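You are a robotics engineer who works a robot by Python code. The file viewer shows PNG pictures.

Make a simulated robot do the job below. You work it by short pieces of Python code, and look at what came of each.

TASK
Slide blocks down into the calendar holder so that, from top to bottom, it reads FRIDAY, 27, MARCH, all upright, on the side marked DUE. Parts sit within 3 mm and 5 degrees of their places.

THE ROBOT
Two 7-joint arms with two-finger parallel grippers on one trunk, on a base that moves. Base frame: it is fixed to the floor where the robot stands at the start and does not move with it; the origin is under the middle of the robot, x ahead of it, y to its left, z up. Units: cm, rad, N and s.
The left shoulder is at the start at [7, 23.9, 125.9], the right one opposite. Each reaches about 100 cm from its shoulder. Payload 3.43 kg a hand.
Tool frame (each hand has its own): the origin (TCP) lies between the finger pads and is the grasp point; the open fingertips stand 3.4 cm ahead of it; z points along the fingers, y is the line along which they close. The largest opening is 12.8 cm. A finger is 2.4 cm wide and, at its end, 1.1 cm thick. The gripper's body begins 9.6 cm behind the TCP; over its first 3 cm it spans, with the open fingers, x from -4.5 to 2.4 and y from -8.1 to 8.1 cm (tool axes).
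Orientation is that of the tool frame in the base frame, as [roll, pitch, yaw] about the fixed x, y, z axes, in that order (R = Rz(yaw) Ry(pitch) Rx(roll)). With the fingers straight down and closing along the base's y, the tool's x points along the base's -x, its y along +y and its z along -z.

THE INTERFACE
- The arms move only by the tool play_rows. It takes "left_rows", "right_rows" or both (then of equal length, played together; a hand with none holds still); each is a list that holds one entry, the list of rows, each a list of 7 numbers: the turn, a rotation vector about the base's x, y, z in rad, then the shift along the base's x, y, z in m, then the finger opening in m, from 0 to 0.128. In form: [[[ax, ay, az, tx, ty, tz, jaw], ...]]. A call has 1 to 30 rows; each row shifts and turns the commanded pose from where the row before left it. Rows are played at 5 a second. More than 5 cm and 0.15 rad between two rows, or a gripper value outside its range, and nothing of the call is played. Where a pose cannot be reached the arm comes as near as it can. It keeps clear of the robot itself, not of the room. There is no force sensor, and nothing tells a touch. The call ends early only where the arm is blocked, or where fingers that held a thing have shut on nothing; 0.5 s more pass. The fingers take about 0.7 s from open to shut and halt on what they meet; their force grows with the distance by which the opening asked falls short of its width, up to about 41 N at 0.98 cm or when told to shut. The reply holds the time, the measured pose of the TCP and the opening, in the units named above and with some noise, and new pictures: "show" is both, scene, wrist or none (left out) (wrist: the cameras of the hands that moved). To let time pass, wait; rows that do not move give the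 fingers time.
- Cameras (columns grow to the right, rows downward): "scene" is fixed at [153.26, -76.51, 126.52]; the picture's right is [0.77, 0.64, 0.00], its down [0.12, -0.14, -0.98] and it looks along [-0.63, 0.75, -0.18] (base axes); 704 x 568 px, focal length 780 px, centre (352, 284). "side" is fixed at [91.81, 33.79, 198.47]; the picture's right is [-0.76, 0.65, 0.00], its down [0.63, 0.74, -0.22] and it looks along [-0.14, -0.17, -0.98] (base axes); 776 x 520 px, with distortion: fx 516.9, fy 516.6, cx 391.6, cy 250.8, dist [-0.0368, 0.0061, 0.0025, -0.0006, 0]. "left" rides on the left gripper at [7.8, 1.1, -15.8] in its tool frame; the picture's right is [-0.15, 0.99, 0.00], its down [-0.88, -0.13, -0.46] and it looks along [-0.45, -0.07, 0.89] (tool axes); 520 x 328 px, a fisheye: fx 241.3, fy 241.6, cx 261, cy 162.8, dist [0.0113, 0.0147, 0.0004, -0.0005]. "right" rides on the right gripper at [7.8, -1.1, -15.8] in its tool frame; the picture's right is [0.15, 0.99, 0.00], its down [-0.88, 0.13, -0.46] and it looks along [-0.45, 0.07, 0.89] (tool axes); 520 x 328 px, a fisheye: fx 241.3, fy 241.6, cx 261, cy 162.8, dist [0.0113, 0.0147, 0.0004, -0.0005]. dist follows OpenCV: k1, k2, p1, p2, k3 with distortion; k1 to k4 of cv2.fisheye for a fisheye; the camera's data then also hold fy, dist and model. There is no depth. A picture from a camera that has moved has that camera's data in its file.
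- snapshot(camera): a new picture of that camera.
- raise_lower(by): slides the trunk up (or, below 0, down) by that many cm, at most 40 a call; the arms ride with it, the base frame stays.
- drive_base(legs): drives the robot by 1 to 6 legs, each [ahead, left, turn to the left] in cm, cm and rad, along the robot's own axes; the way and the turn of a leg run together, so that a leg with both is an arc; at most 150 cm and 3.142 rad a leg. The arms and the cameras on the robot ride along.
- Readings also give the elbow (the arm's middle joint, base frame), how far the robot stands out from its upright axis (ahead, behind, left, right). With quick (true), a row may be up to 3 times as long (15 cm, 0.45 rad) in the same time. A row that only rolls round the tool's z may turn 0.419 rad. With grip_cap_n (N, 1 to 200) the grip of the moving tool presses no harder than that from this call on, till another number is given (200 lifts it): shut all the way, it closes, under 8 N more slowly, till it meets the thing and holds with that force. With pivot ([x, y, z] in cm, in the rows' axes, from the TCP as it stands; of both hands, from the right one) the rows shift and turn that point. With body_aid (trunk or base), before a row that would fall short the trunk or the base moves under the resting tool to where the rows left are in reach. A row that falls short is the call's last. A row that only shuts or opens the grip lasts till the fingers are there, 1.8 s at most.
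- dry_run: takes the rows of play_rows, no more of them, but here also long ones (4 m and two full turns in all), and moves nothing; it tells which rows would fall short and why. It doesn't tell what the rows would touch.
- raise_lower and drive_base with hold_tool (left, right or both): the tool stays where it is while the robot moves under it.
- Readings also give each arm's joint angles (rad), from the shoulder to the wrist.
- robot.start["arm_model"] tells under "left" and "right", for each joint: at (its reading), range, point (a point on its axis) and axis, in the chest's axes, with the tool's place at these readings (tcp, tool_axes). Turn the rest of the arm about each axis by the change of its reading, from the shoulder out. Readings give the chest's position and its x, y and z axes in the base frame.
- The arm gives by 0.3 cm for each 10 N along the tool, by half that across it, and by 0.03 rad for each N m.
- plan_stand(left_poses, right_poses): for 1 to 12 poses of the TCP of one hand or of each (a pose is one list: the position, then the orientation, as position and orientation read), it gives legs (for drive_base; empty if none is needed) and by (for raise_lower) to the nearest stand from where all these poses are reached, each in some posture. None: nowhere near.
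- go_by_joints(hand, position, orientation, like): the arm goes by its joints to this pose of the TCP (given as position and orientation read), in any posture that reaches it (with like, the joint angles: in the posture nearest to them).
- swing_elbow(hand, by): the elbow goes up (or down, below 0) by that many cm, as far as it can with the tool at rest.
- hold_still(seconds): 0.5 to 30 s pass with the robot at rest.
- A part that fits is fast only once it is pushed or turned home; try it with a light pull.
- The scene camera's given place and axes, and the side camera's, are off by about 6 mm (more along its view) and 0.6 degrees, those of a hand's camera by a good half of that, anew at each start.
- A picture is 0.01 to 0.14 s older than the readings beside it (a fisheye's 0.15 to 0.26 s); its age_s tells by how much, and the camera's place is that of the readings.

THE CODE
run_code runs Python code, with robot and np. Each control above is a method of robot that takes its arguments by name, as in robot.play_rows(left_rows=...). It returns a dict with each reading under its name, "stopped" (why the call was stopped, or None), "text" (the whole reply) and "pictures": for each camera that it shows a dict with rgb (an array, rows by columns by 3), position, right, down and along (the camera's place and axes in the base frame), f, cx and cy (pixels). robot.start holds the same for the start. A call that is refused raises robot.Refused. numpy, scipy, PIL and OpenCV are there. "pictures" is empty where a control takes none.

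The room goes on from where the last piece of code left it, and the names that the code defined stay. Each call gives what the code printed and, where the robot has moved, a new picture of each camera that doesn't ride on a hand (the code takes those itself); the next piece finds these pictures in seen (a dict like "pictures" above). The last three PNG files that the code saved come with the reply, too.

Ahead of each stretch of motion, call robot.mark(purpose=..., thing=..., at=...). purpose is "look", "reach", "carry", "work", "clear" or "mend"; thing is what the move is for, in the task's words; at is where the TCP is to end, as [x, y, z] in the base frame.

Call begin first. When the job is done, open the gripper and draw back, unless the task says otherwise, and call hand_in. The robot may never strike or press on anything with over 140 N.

Request:
begin()

```text
The code runs in /workdir/runs/start0.
time: 0.0
left_position: [50.35, 40.83, 115.85]
left_orientation: [-3.139, -0.003, -3.14]
left_width: 12.82
left_joint angles: [-0.447, 2.251, 0.394, 1.981, 2.091, -1.216, 0.602]
left_elbow: [21.85, 56.39, 149.83]
right_position: [52.28, 1.42, 123.79]
right_orientation: [-3.142, -0.002, -3.141]
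right_width: 12.78
right_joint angles: [1.789, 0.225, -1.253, 1.707, -1.3, 1.894, -1.581]
right_elbow: [48.34, -30.35, 136.13]
trunk travel left (down, up): [-74.0, 20.0]
robot x, y, heading: [-0.04, -0.34, 0.006]
stands out: [58.4, 29.9, 65.5, 37.2]
chest position: [0.48, 0.18, 125.81]
chest axes: [[1.0, 0.0, -0.0038], [0.0, 1.0, -0.0015], [0.0038, 0.0015, 1.0]]
at 0 s; pictures: scene, side
```

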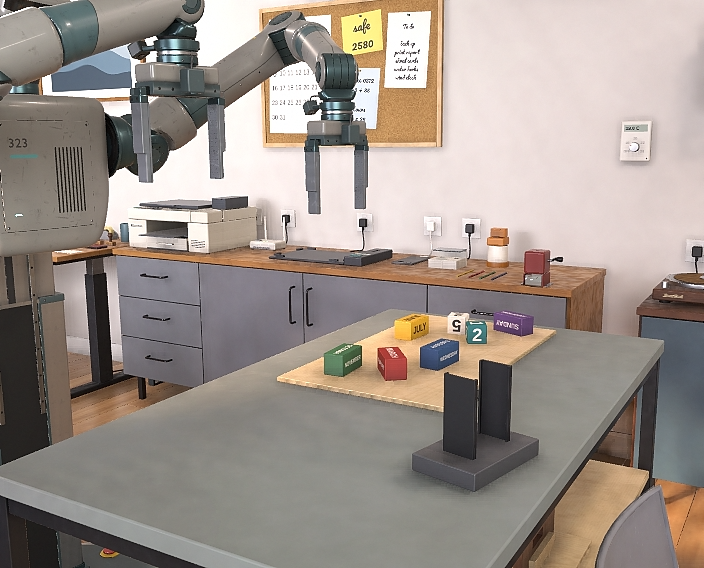

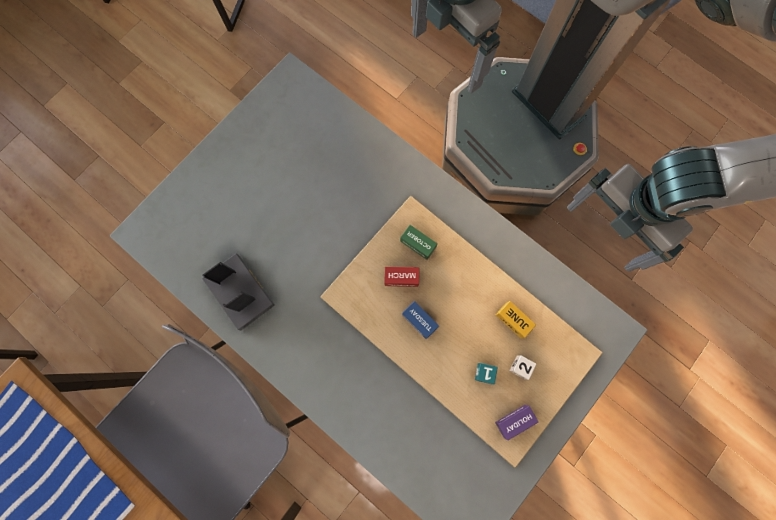

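```python
import numpy as np, cv2, pprint
from PIL import Image
s=robot.start
print(s.keys())
for k,v in s['pictures'].items():
    print(k,{a:(b if a!='rgb' else b.shape) for a,b in v.items()})
pprint.pprint(s['arm_model'])
def crop(p,box,sc,name):
    im=Image.fromarray(p['rgb'] if isinstance(p,dict) else p).crop(box)
    im=im.resize((int(im.width*sc),int(im.height*sc)),Image.LANCZOS); im.save(name)
crop(s['pictures']['scene'],(300,290,560,500),5,'a.png')
crop(s['pictures']['side'],(370,210,560,450),5,'b.png')
crop(s['pictures']['side'],(190,240,290,340),8,'c.png')
```

```text
dict_keys(['stopped', 'text', 'time', 'left_position', 'left_orientation', 'left_width', 'left_joint angles', 'left_elbow', 'right_position', 'right_orientation', 'right_width', 'right_joint angles', 'right_elbow', 'trunk travel left (down, up)', 'robot x, y, heading', 'stands out', 'chest position', 'chest axes', 'pictures', 'arm_model'])
scene {'position': array([153.26, -76.51, 126.52]), 'right': array([0.7657, 0.6431, 0.    ]), 'down': array([ 0.118 , -0.1405, -0.983 ]), 'along': array([-0.6322,  0.7527, -0.1835]), 'f': 780.3, 'cx': 352.0, 'cy': 284.0, 'age_s': 0.079, 'rgb': (568, 704, 3)}
right {'position': array([4.4280e+01, 1.3000e-01, 1.3968e+02]), 'right': array([-0.1453,  0.9894, -0.0013]), 'down': array([0.8815, 0.1301, 0.4539]), 'along': array([ 0.4493,  0.0648, -0.8911]), 'f': 241.3, 'cx': 261.0, 'cy': 162.8, 'fy': 241.6, 'dist': array([ 0.0113,  0.0147,  0.0004, -0.0005]), 'model': 'fisheye', 'age_s': 0.232, 'rgb': (328, 520, 3)}
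left {'position': array([ 42.71,  41.91, 131.61]), 'right': array([ 0.1446,  0.9895, -0.0018]), 'down': array([ 0.8811, -0.1279,  0.4553]), 'along': array([ 0.4502, -0.0674, -0.8904]), 'f': 241.3, 'cx': 261.0, 'cy': 162.8, 'fy': 241.6, 'dist': array([ 0.0113,  0.0147,  0.0004, -0.0005]), 'model': 'fisheye', 'age_s': 0.157, 'rgb': (328, 520, 3)}
side {'position': array([ 91.81,  33.79, 198.47]), 'right': array([-0.7612,  0.6485,  0.    ]), 'down': array([ 0.6327,  0.7427, -0.2193]), 'along': array([-0.1422, -0.167 , -0.9757]), 'f': 516.9, 'cx': 391.6, 'cy': 250.8, 'fy': 516.6, 'dist': array([-0.0368,  0.0061,  0.0025, -0.0006,  0.    ]), 'model': 'radial', 'age_s': 0.106, 'rgb': (520, 776, 3)}
{'left': {'at': [-0.44628,
                 2.25095,
                 0.39427,
                 1.98095,
                 2.09178,
                 -1.21684,
                 0.60266],
          'axis': [[0.0, -1.0, -0.0015],
                   [0.9037, 0.0006, -0.4281],
                   [-0.2693, -0.7766, -0.5696],
                   [0.0398, 0.5819, -0.8123],
                   [-0.7751, 0.531, 0.3424],
                   [-0.5668, -0.8239, -0.0053],
                   [-0.0066, -0.0019, 1.0]],
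          'point': [[6.52, 16.14, 0.09],
                    [6.52, 23.75, 0.1],
                    [9.98, 33.74, 7.42],
                    [21.2, 56.24, 24.09],
                    [31.6, 52.53, 21.94],
                    [49.34, 40.37, 14.1],
                    [49.38, 40.38, 8.6]],
          'range': [[-1.15192, 2.96706],
                    [-0.40143, 2.56563],
                    [-2.56563, 2.56563],
                    [0.03491, 2.51327],
                    [-2.86234, 2.86234],
                    [-2.00713, 2.00713],
                    [-3.00197, 3.00197]],
          'slides': [False, False, False, False, False, False, False],
          'tcp': [49.5, 40.42, -9.5],
          'tool_axes': [[-1.0, -0.0001, -0.0066],
                        [-0.0001, 1.0, 0.0019],
                        [0.0066, 0.0019, -1.0]]},
 'right': {'at': [1.78896,
                  0.22427,
                  -1.25315,
                  1.70676,
                  -1.29957,
                  1.89455,
                  -1.58092],
           'axis': [[0.0, -1.0, -0.0015],
                    [0.2201, 0.0015, -0.9755],
                    [0.951, -0.2228, 0.2142],
                    [-0.2768, -0.3059, 0.9109],
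                    [0.0072, 0.9473, 0.3203],
                    [-0.9999, 0.0098, -0.0065],
                    [0.0065, 0.0023, -1.0]],
           'point': [[6.52, -16.52, 0.04],
                     [6.52, -24.13, 0.02],
                     [18.74, -27.0, 2.78],
                     [47.71, -30.66, 10.35],
                     [50.93, -20.76, 14.65],
                     [51.09, 0.92, 21.98],
                     [51.13, 0.93, 16.48]],
           'range': [[-1.15192, 2.96706],
                     [-0.40143, 2.56563],
                     [-2.56563, 2.56563],
                     [0.03491, 2.51327],
                     [-2.86234, 2.86234],
                     [-2.00713, 2.00713],
                     [-3.00197, 3.00197]],
           'slides': [False, False, False, False, False, False, False],
           'tcp': [51.24, 0.97, -1.62],
           'tool_axes': [[-1.0, -0.0003, -0.0065],
                         [-0.0003, 1.0, 0.0023],
                         [0.0065, 0.0023, -1.0]]}}
at 0 s; pictures: a.png, b.png, c.png
```

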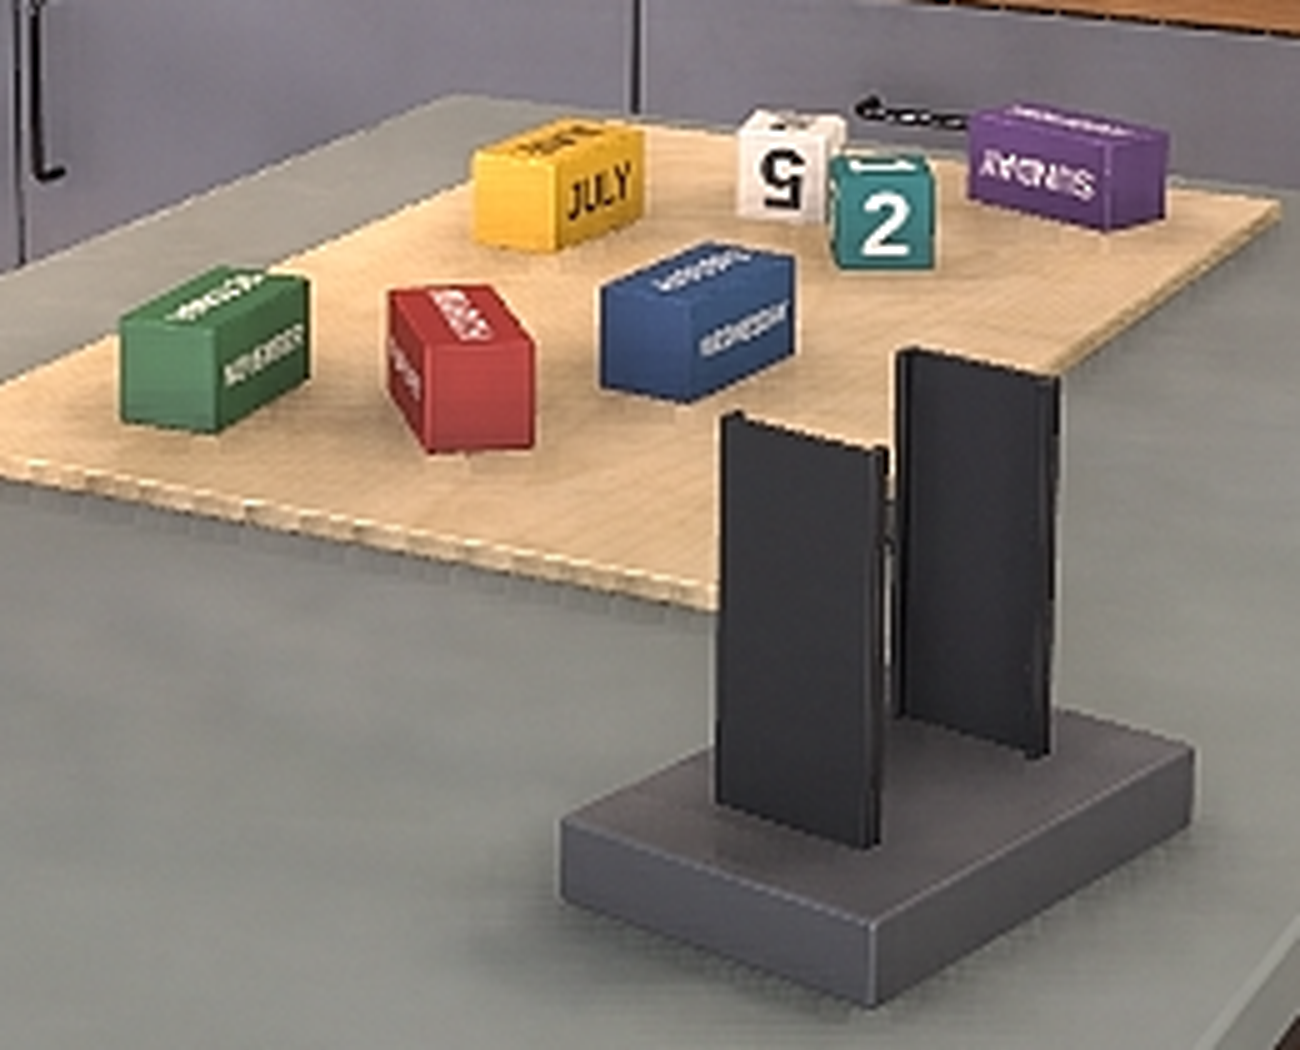

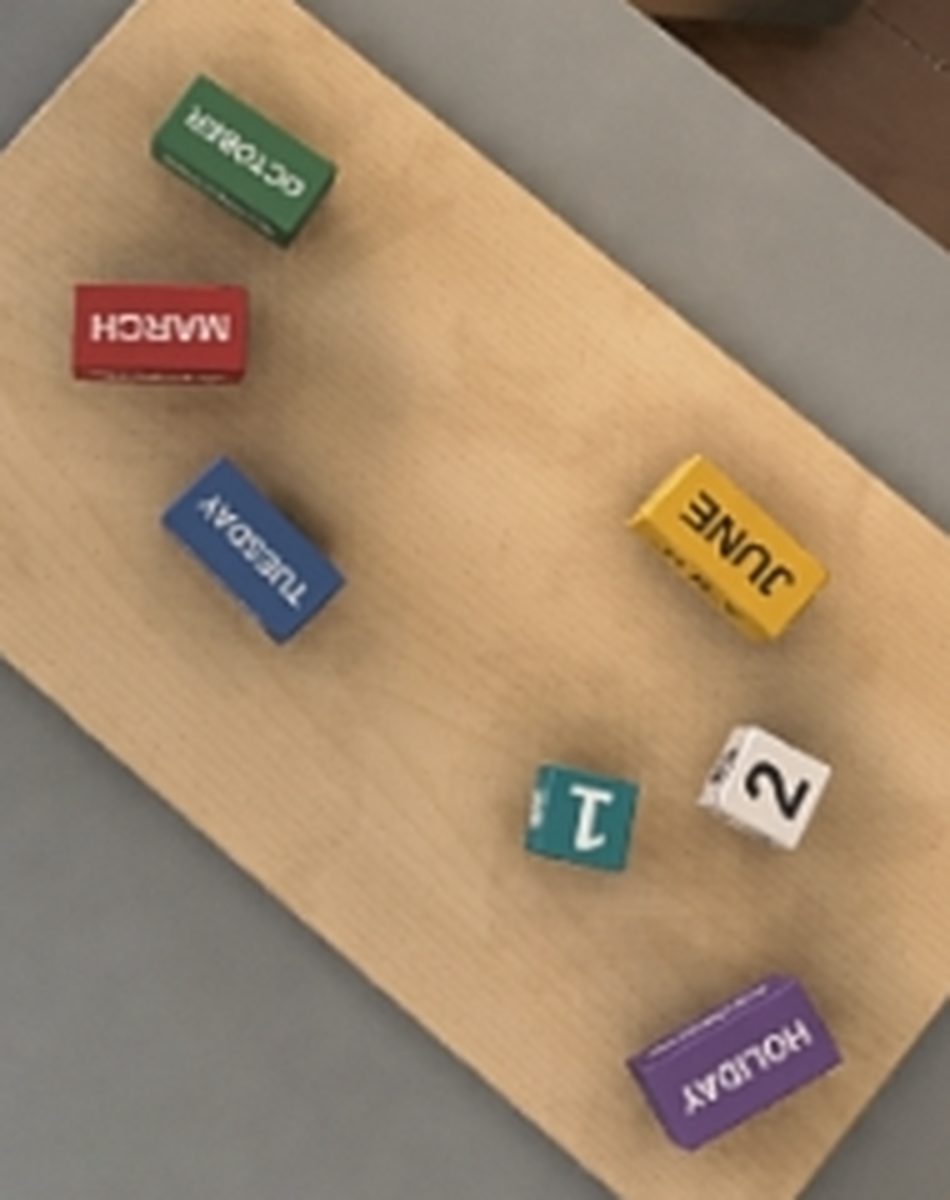

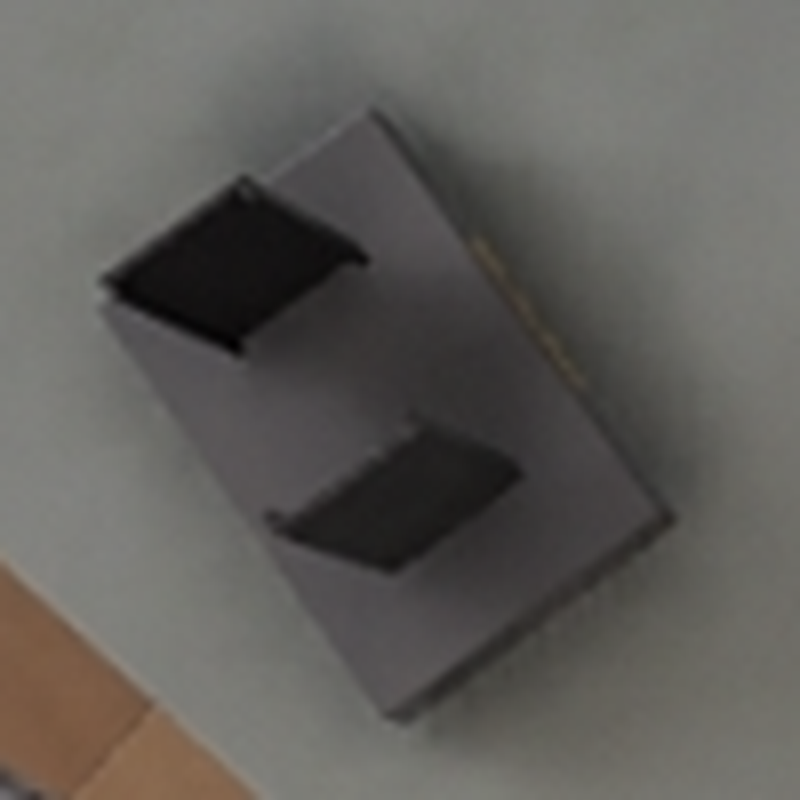

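```python
P0=s['pictures']
crop(P0['left'],(0,0,520,328),3,'a.png')
crop(P0['right'],(0,0,520,328),3,'b.png')
```

```text
at 0 s; pictures: a.png, b.png
```

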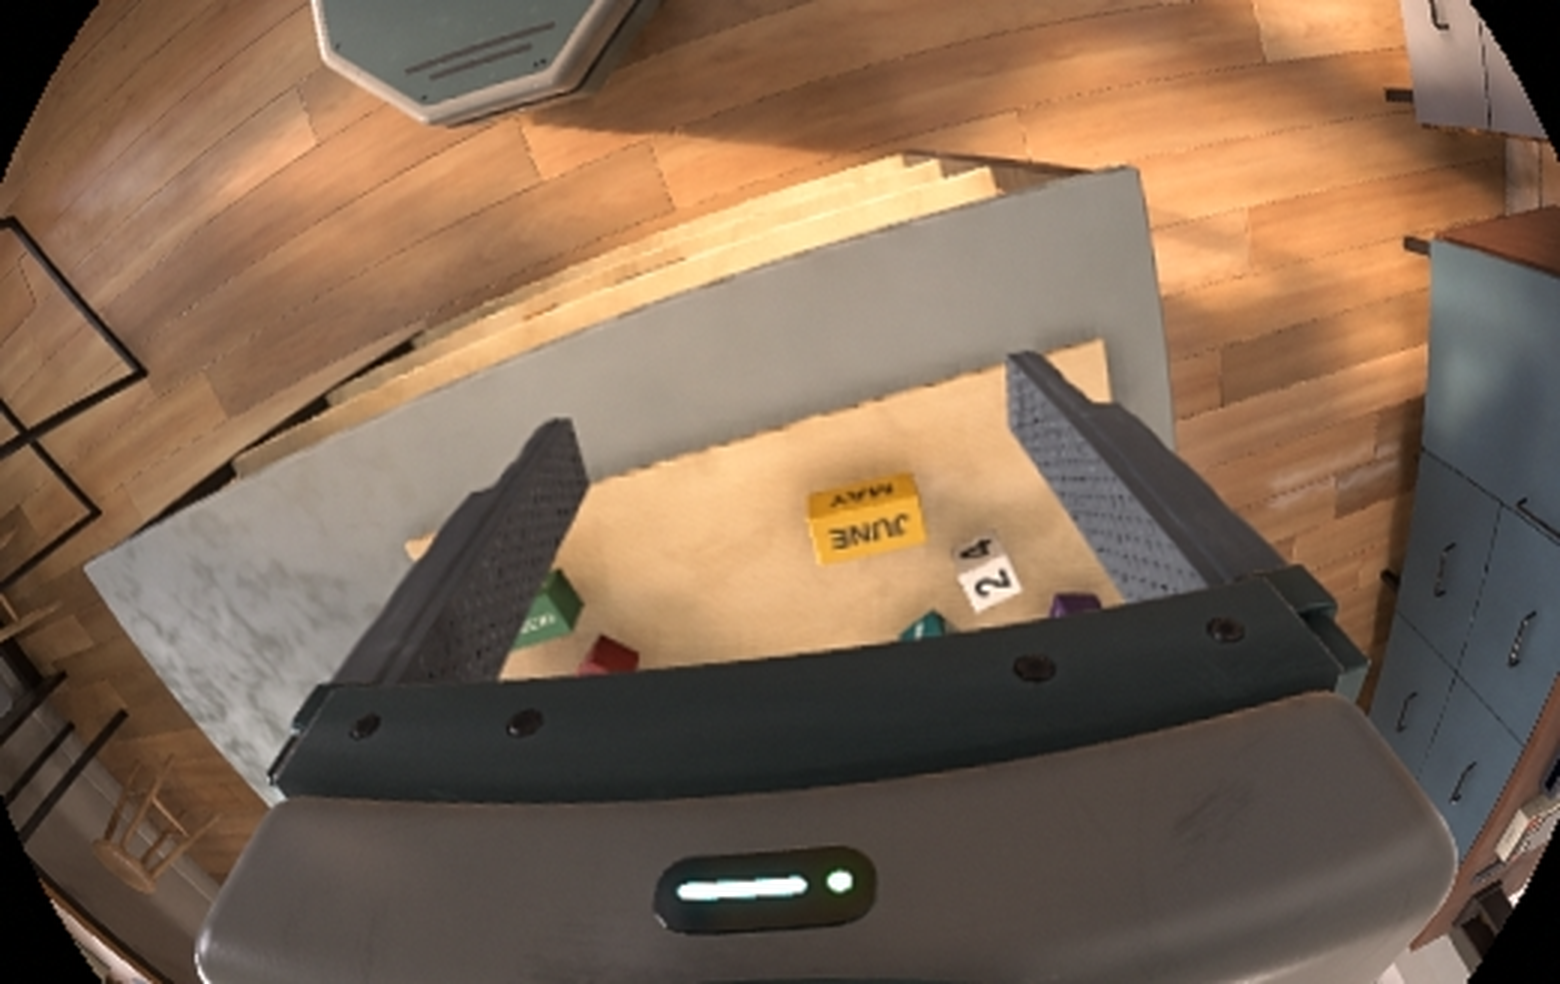

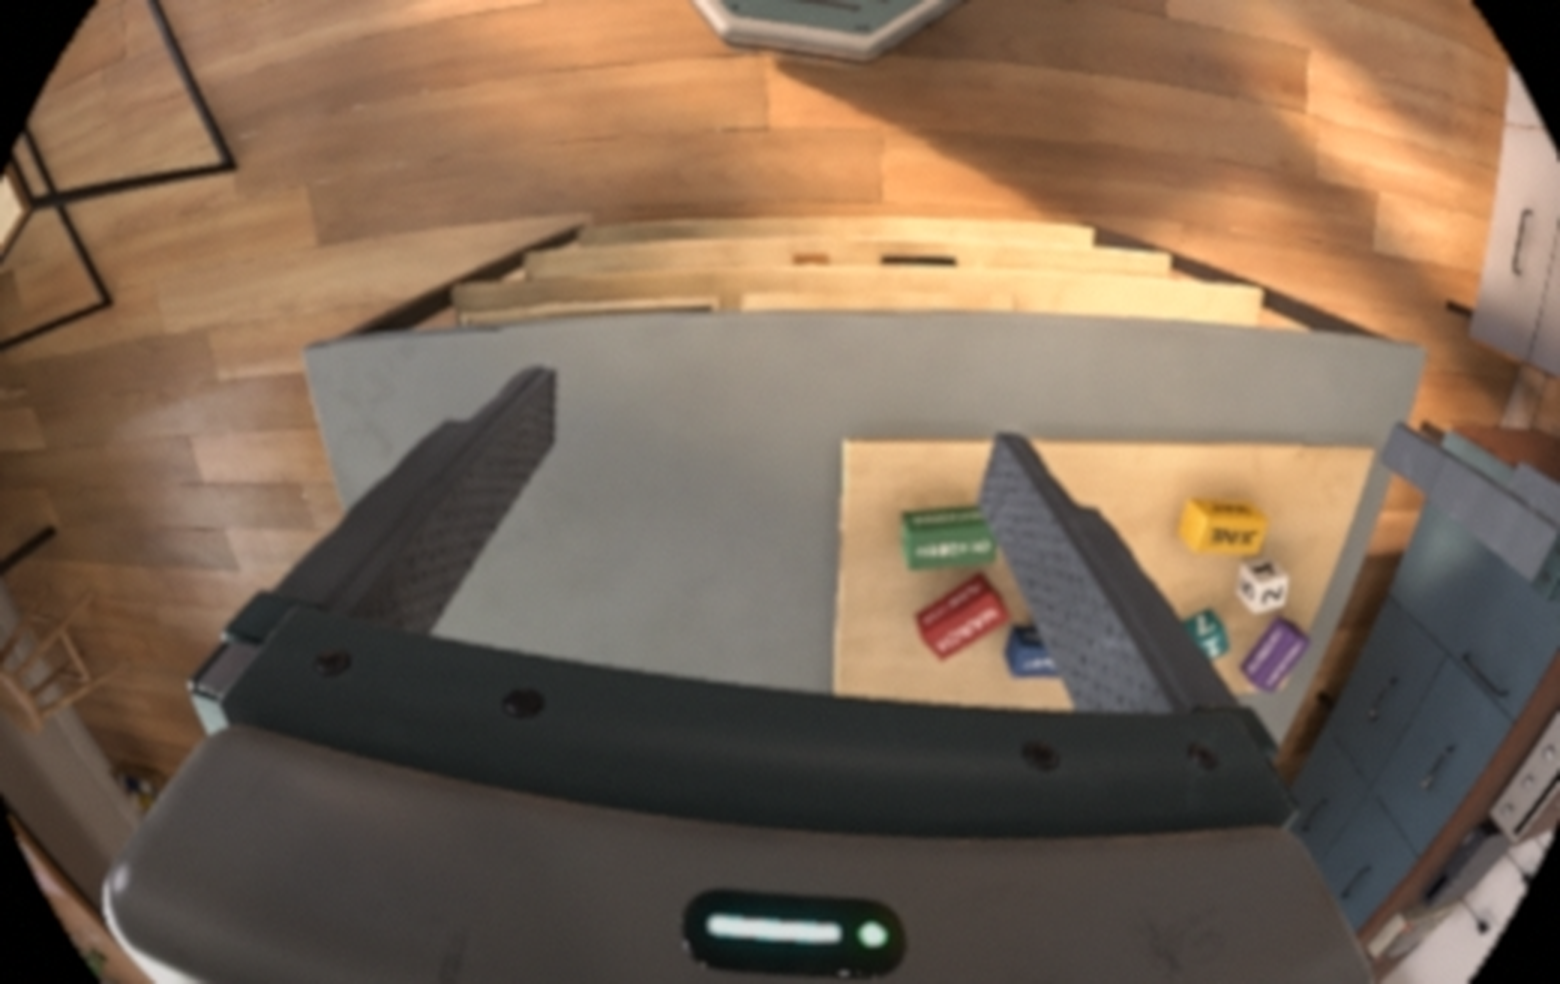

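```python
from scipy.spatial.transform import Rotation as Rot
from scipy.optimize import least_squares
def snap(cam,n=1):
    ims=[]
    for i in range(n):
        r=robot.snapshot(camera=cam); p=r['pictures'][cam]; ims.append(p['rgb'].astype(float))
    p=dict(p); p['rgb']=np.clip(np.mean(ims,0)+.5,0,255).astype(np.uint8); p['r']={k:v for k,v in r.items() if k!='pictures'}
    return p
A={c:snap(c,6) for c in ['scene','side','left','right']}
print(A['left']['r'])
crop(A['right'],(290,155,450,240),9,'a.png')
crop(A['left'],(260,150,380,220),10,'b.png')
crop(A['scene'],(435,300,545,355),12,'c.png')
```

```text
{'stopped': None, 'text': 'taken', 'taken': ''}
at 0 s; pictures: a.png, b.png, c.png
```

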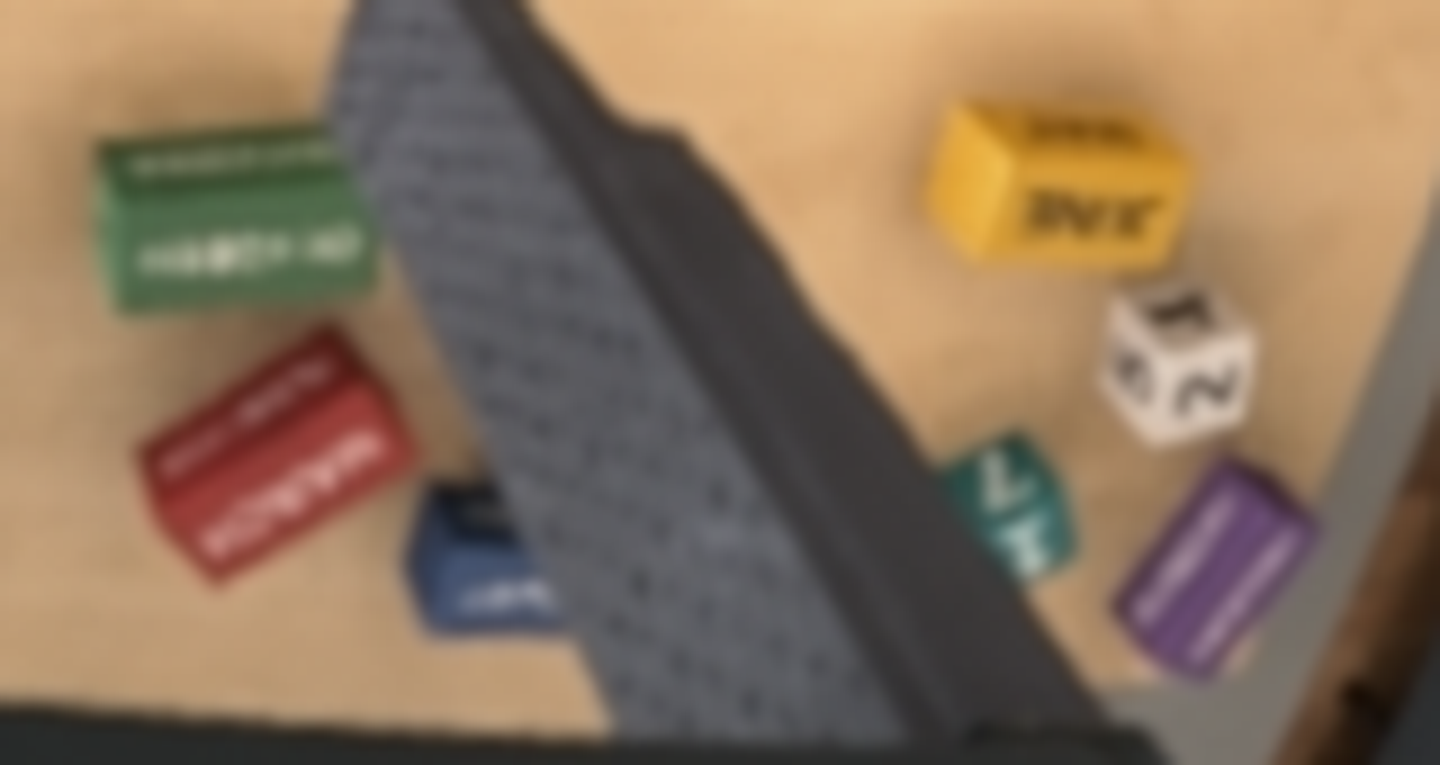

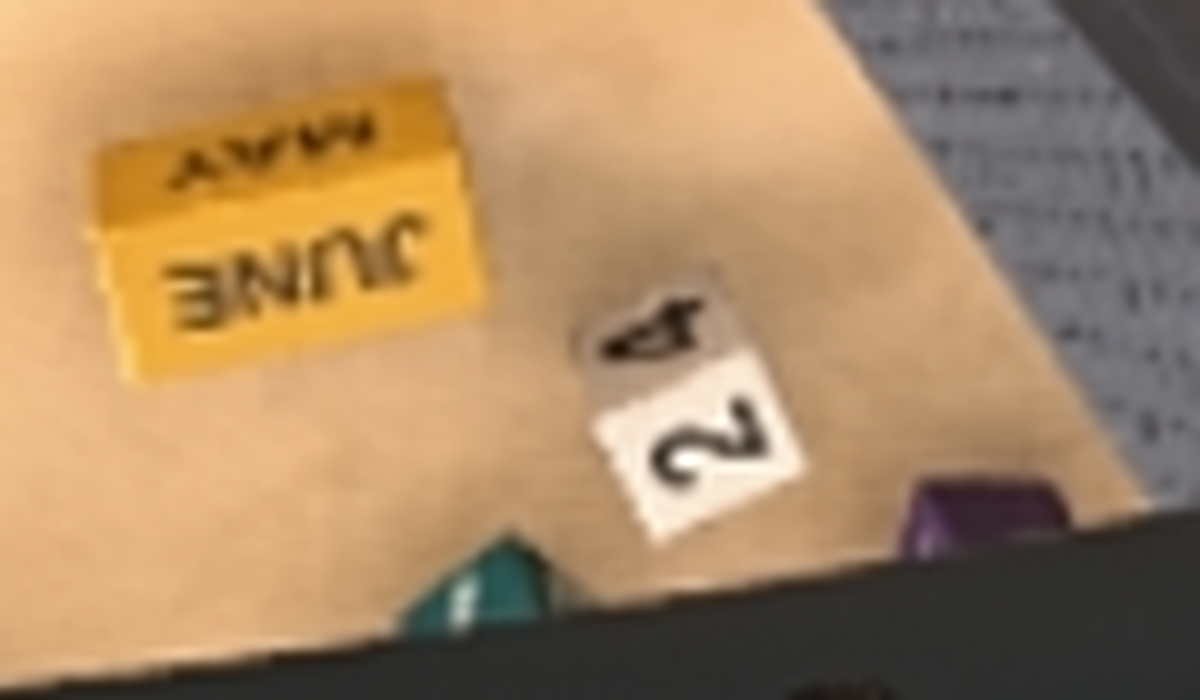

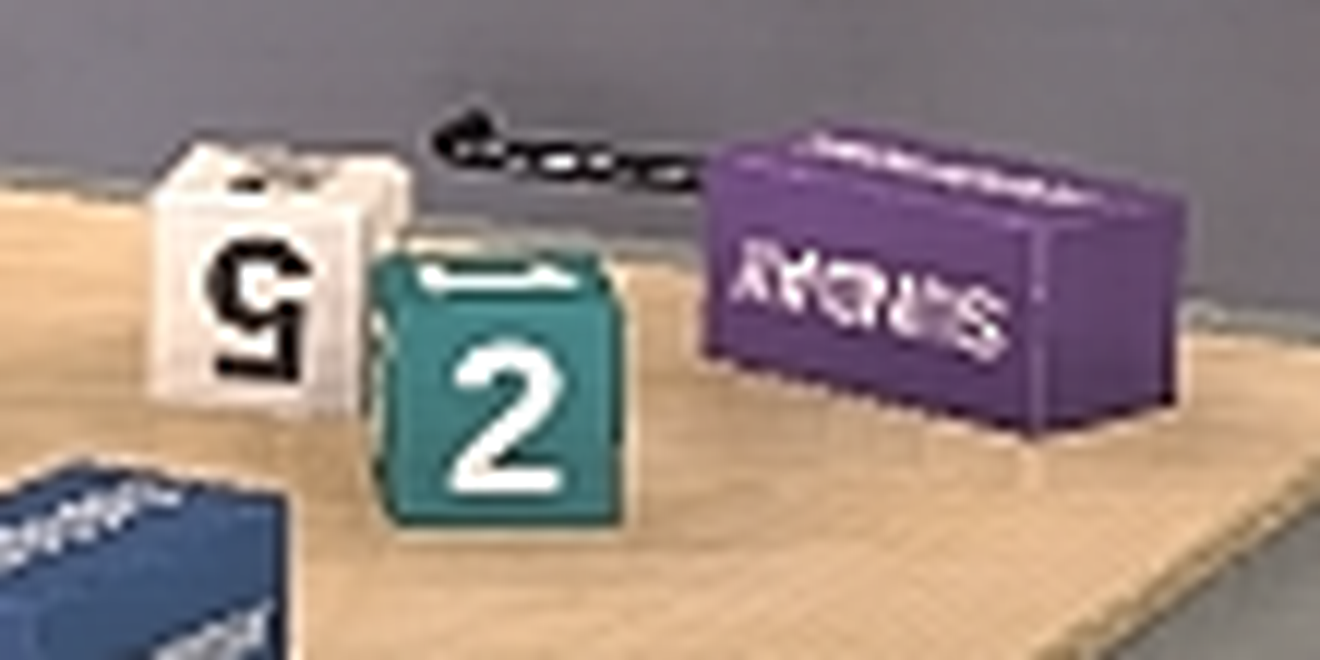

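```python
def camR(p): 
    M=np.array([p['right'],p['down'],p['along']],float)
    U,_,Vt=np.linalg.svd(M); return U@Vt
def proj(p,X):
    X=np.atleast_2d(np.array(X,float)); c=(X-p['position'])@camR(p).T
    fx=p['f']; fy=p.get('fy',fx); m=p.get('model')
    if m=='fisheye':
        r=np.hypot(c[:,0],c[:,1]); th=np.arctan2(r,c[:,2]); k=p['dist']
        td=th*(1+k[0]*th**2+k[1]*th**4+k[2]*th**6+k[3]*th**8)
        x=c[:,0]/np.maximum(r,1e-9)*td; y=c[:,1]/np.maximum(r,1e-9)*td
    else:
        x=c[:,0]/c[:,2]; y=c[:,1]/c[:,2]
        if m=='radial':
            k1,k2,p1,p2,k3=p['dist']; r2=x*x+y*y; g=1+k1*r2+k2*r2**2+k3*r2**3
            x,y=x*g+2*p1*x*y+p2*(r2+2*x*x), y*g+p1*(r2+2*y*y)+2*p2*x*y
    return np.c_[fx*x+p['cx'],fy*y+p['cy']]
def ray(p,uv):
    fx=p['f']; fy=p.get('fy',fx); m=p.get('model')
    K=np.array([[fx,0,p['cx']],[0,fy,p['cy']],[0,0,1.]]); q=np.array(uv,float).reshape(1,1,2)
    if m=='fisheye': n=cv2.fisheye.undistortPoints(q,K,np.array(p['dist'],float)).ravel()
    elif m=='radial': n=cv2.undistortPoints(q,K,np.array(p['dist'],float)).ravel()
    else: n=np.array([(uv[0]-p['cx'])/fx,(uv[1]-p['cy'])/fy])
    d=np.array([n[0],n[1],1.])@camR(p); return d/np.linalg.norm(d)
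def onz(p,uv,z):
    d=ray(p,uv); return p['position']+d*(z-p['position'][2])/d[2]
def tri(obs):
    M=np.zeros((3,3)); b=np.zeros(3)
    for p,uv in obs:
        d=ray(p,uv); Q=np.eye(3)-np.outer(d,d); M+=Q; b+=Q@p['position']
    X=np.linalg.solve(M,b)
    return X,[np.round(proj(p,X)[0]-uv,1) for p,uv in obs]
np.set_printoptions(precision=3,suppress=True,linewidth=150)
sc,sd=A['scene'],A['side']
S=lambda x,y:(300+x/5,290+y/5); D=lambda x,y:(370+x/5,210+y/5); H=lambda x,y:(190+x/8,240+y/8)
pairs={'hbase -x-y':(S(560,822),H(372,108)),'hbase +x-y':(S(873,922),H(100,305)),'hbase +x+y':(S(1194,748),H(388,714)),
'up1 -x':(S(722,415),H(243,175)),'up1 +x':(S(876,452),H(102,280)),'up2 +x':(S(1050,380),H(270,512)),'up2 -x':(S(897,352),H(412,414)),
'board -x-y':((277,377),(411,196.5)),'board +x+y':(S(1280,203),(515,467)),
'table +x+y far':((664,340),None),'table -x+y':((392,309),(647,329)),
'red tl':(S(425,345),D(76,287)),'red tr':(S(535,343),D(74,368)),'red bl':(S(388,290),D(248,287)),
'purple':(S(1108,141),D(636,1075)),'purple2':(S(1169,131),D(688,1150))}
for k,(a,b) in pairs.items():
    if b is not None: print(k,*tri([(sc,np.array(a)),(sd,np.array(b))]))
crop(sd,(465,345,550,450),11,'a.png')
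crop(sd,(375,215,450,345),9,'b.png')
crop(sc,(400,345,550,500),7,'c.png')
```

```text
hbase -x-y [102.298  -5.709  89.889] [array([-4.9, -0.8]), array([-0.9,  2.6])]
hbase +x-y [111.079  -6.114  90.022] [array([-5.4, -0.6]), array([-1.1,  2.6])]
hbase +x+y [111.782   7.586  90.029] [array([-5.8, -0.2]), array([-1.5,  3.1])]
up1 -x [104.779  -2.867  99.683] [array([-4.6, -0.6]), array([-1. ,  2.6])]
up1 +x [108.987  -3.019  99.664] [array([-5. , -0.5]), array([-1.1,  2.7])]
up2 +x [109.289   4.257  99.734] [array([-5.5, -0.3]), array([-1.4,  3.1])]
up2 -x [105.126   4.485  99.61 ] [array([-4. , -0.3]), array([-1. ,  2.4])]
board -x-y [64.926  8.743 88.533] [array([-3.7, -1.2]), array([-0.5,  2.8])]
board +x+y [86.442 65.103 88.783] [array([-4.1,  0.1]), array([-1.3,  3.9])]
table -x+y [46.104 63.854 87.933] [array([-4.5, -0.9]), array([-1.2,  4.8])]
red tl [80.137 17.798 92.302] [array([-3.6, -0.7]), array([-0.7,  2.7])]
red tr [82.469 20.373 92.23 ] [array([-4. , -0.7]), array([-0.9,  3. ])]
red bl [74.763 22.528 92.206] [array([-4.1, -0.9]), array([-0.8,  3.3])]
purple [83.784 55.975 92.573] [array([-3. , -0.1]), array([-0.9,  2.8])]
purple2 [84.319 59.489 92.423] [array([-4., -0.]), array([-1.3,  3.8])]
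at 0 s; pictures: a.png, b.png, c.png
```

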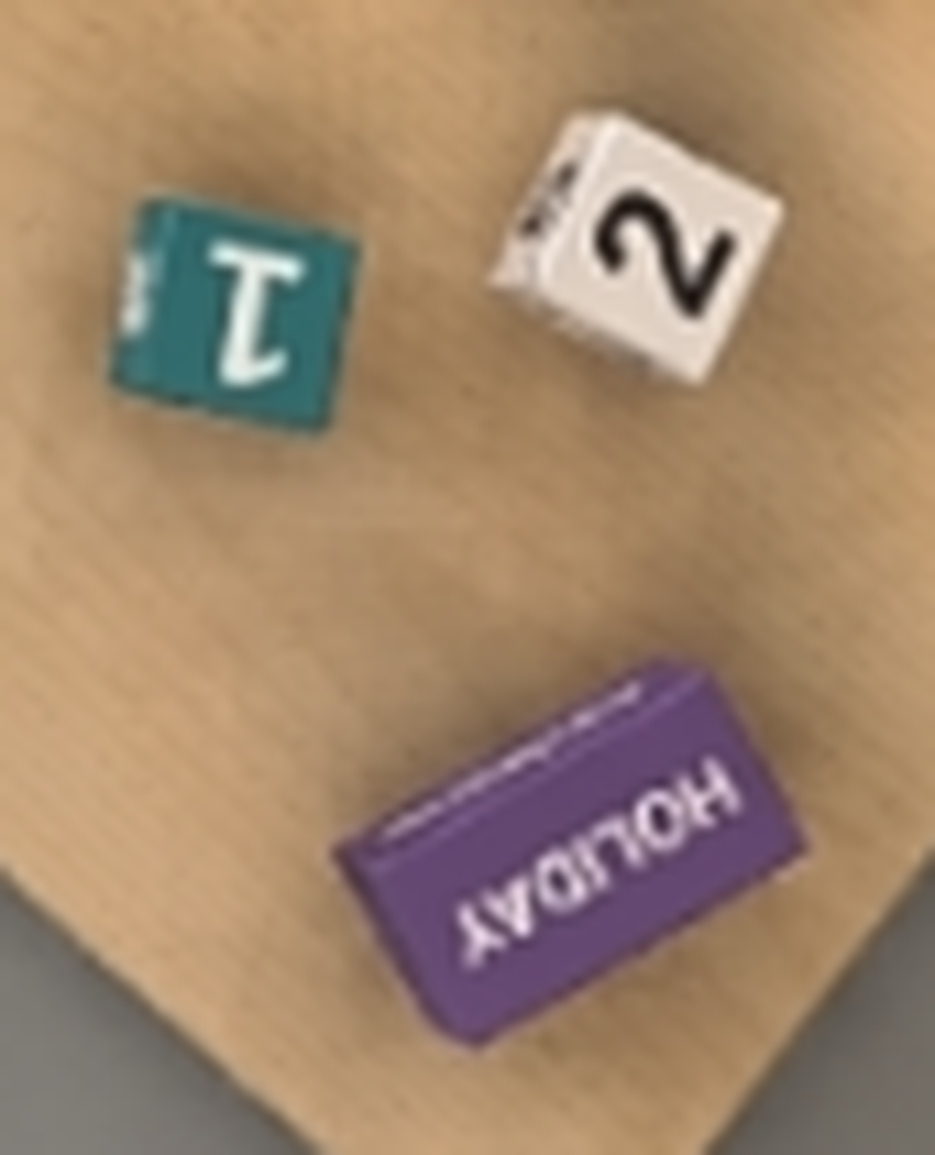

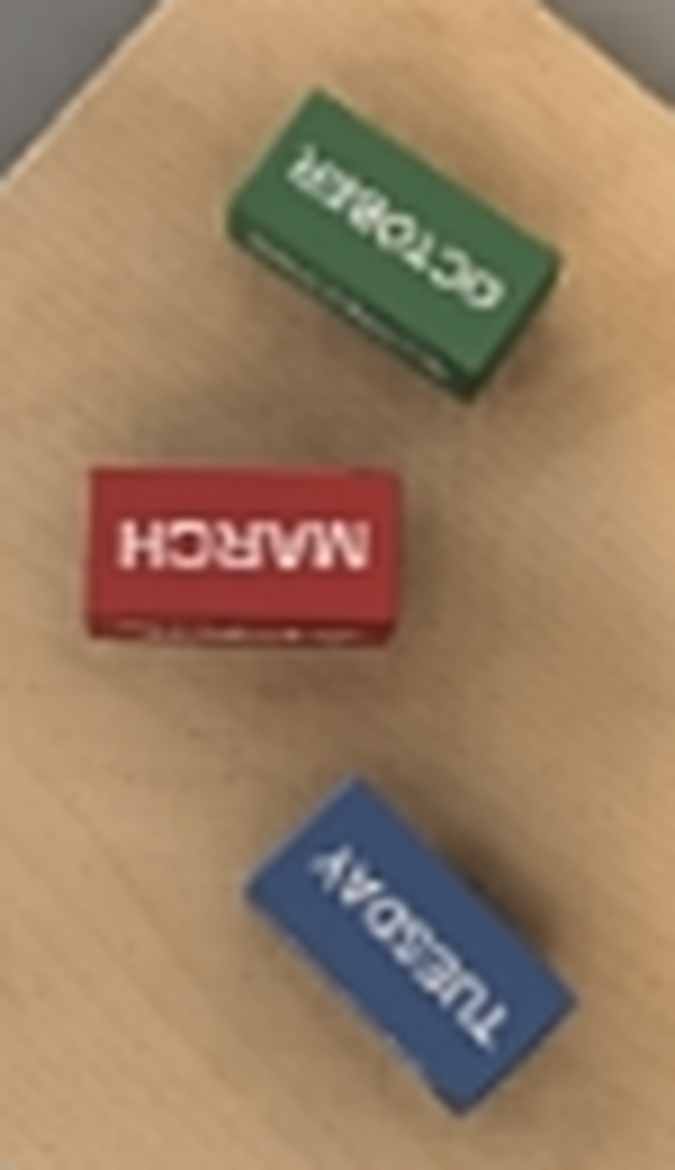

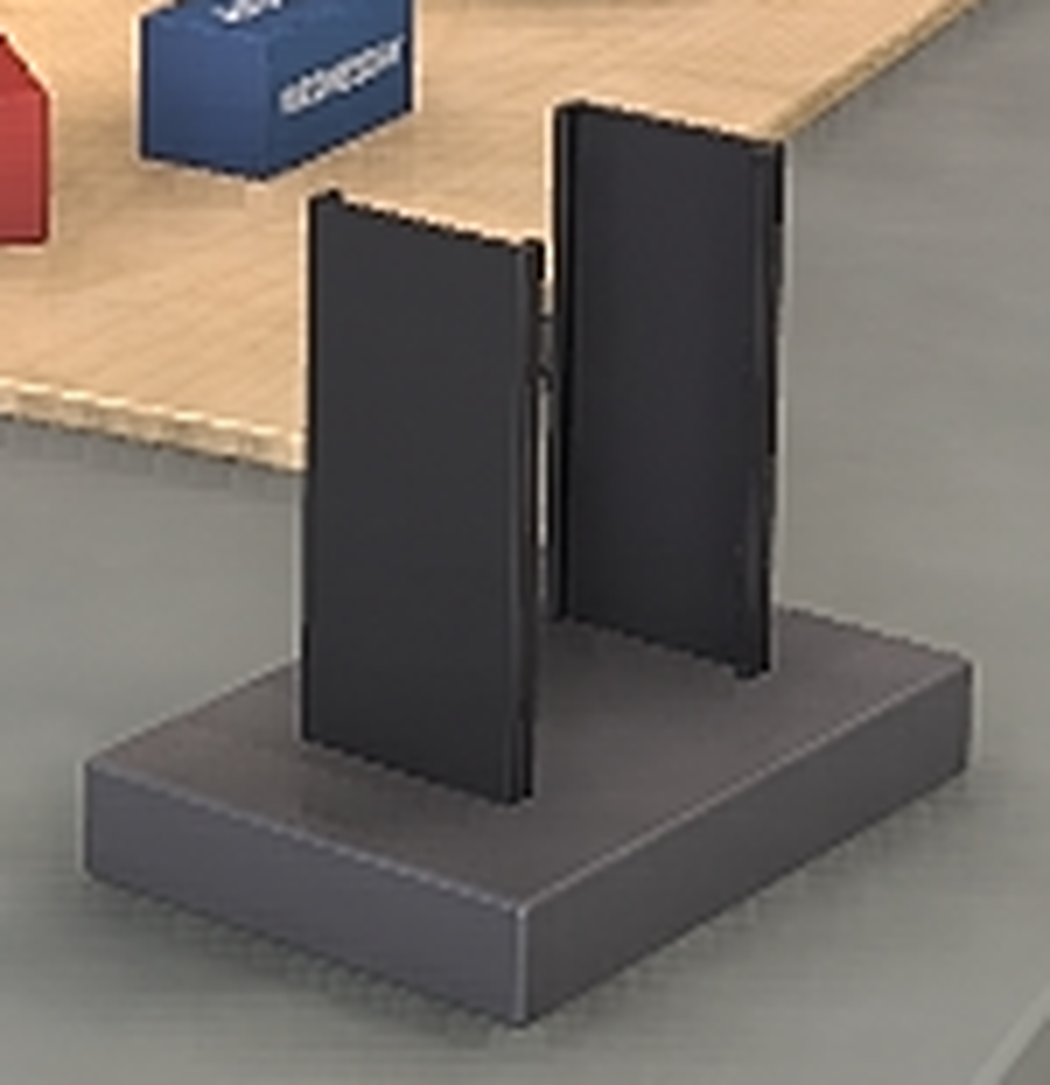

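```python
for uv in [(289,53),(110,235),(647,329),(411,196.5),(321,296),(515,467),(602,351)]:
    print(uv,onz(sd,uv,88))
L0,R0=A['left'],A['right']
crop(sd,(430,40,620,230),5,'a.png')
crop(L0,(80,0,400,110),4,'b.png')
crop(R0,(90,0,490,130),4,'c.png')
for uv in [(448,93),(445,153),(487,198),(543,203),(594,160),(596,105),(497,58)]:
    print(uv,onz(sd,uv,25),onz(sd,uv,30))
dn=[np.pi,0,np.pi]
for hand in ['left','right']:
  for yaw in [np.pi/2,-np.pi/2]:
    r=robot.plan_stand(**{hand+'_poses':[[107,0.7,z,np.pi,0,yaw] for z in (93,106)]}); print(hand,yaw,r['text'])
```

```text
(289, 53) [ 62.727 -38.61   88.   ]
(110, 235) [121.068 -28.619  88.   ]
(647, 329) [45.196 63.305 88.   ]
(411, 196.5) [64.278  8.188 88.   ]
(321, 296) [93.712 12.625 88.   ]
(515, 467) [85.699 64.965 88.   ]
(602, 351) [55.899 60.21  88.   ]
(448, 93) [ 11.537 -28.11   25.   ] [ 13.851 -26.326  30.   ]
(445, 153) [ 28.425 -10.942  25.   ] [30.252 -9.652 30.   ]
(487, 198) [28.487 11.378 25.   ] [30.312 12.024 30.   ]
(543, 203) [14.61  25.553 25.   ] [16.835 25.79  30.   ]
(594, 160) [-11.006  25.855  25.   ] [-8.043 26.083 30.   ]
(596, 105) [-27.388  10.99   25.   ] [-23.952  11.647  30.   ]
(497, 58) [-12.579 -27.101  25.   ] [ -9.571 -25.346  30.   ]
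left 1.5707963267948966 legs: [[30.0, -30.0, 0.0], [0.0, 0.0, -0.524]]
by: 0.0
left -1.5707963267948966 legs: [[30.0, -30.0, 0.0], [0.0, 0.0, -0.524]]
by: 0.0
right 1.5707963267948966 legs: [[22.5, 0.0, 0.0], [0.0, 0.0, 1.047]]
by: 0.0
right -1.5707963267948966 legs: [[22.5, 0.0, 0.0], [0.0, 0.0, 1.047]]
by: 0.0
at 0 s; pictures: scene, side, a.png, b.png, c.png
```

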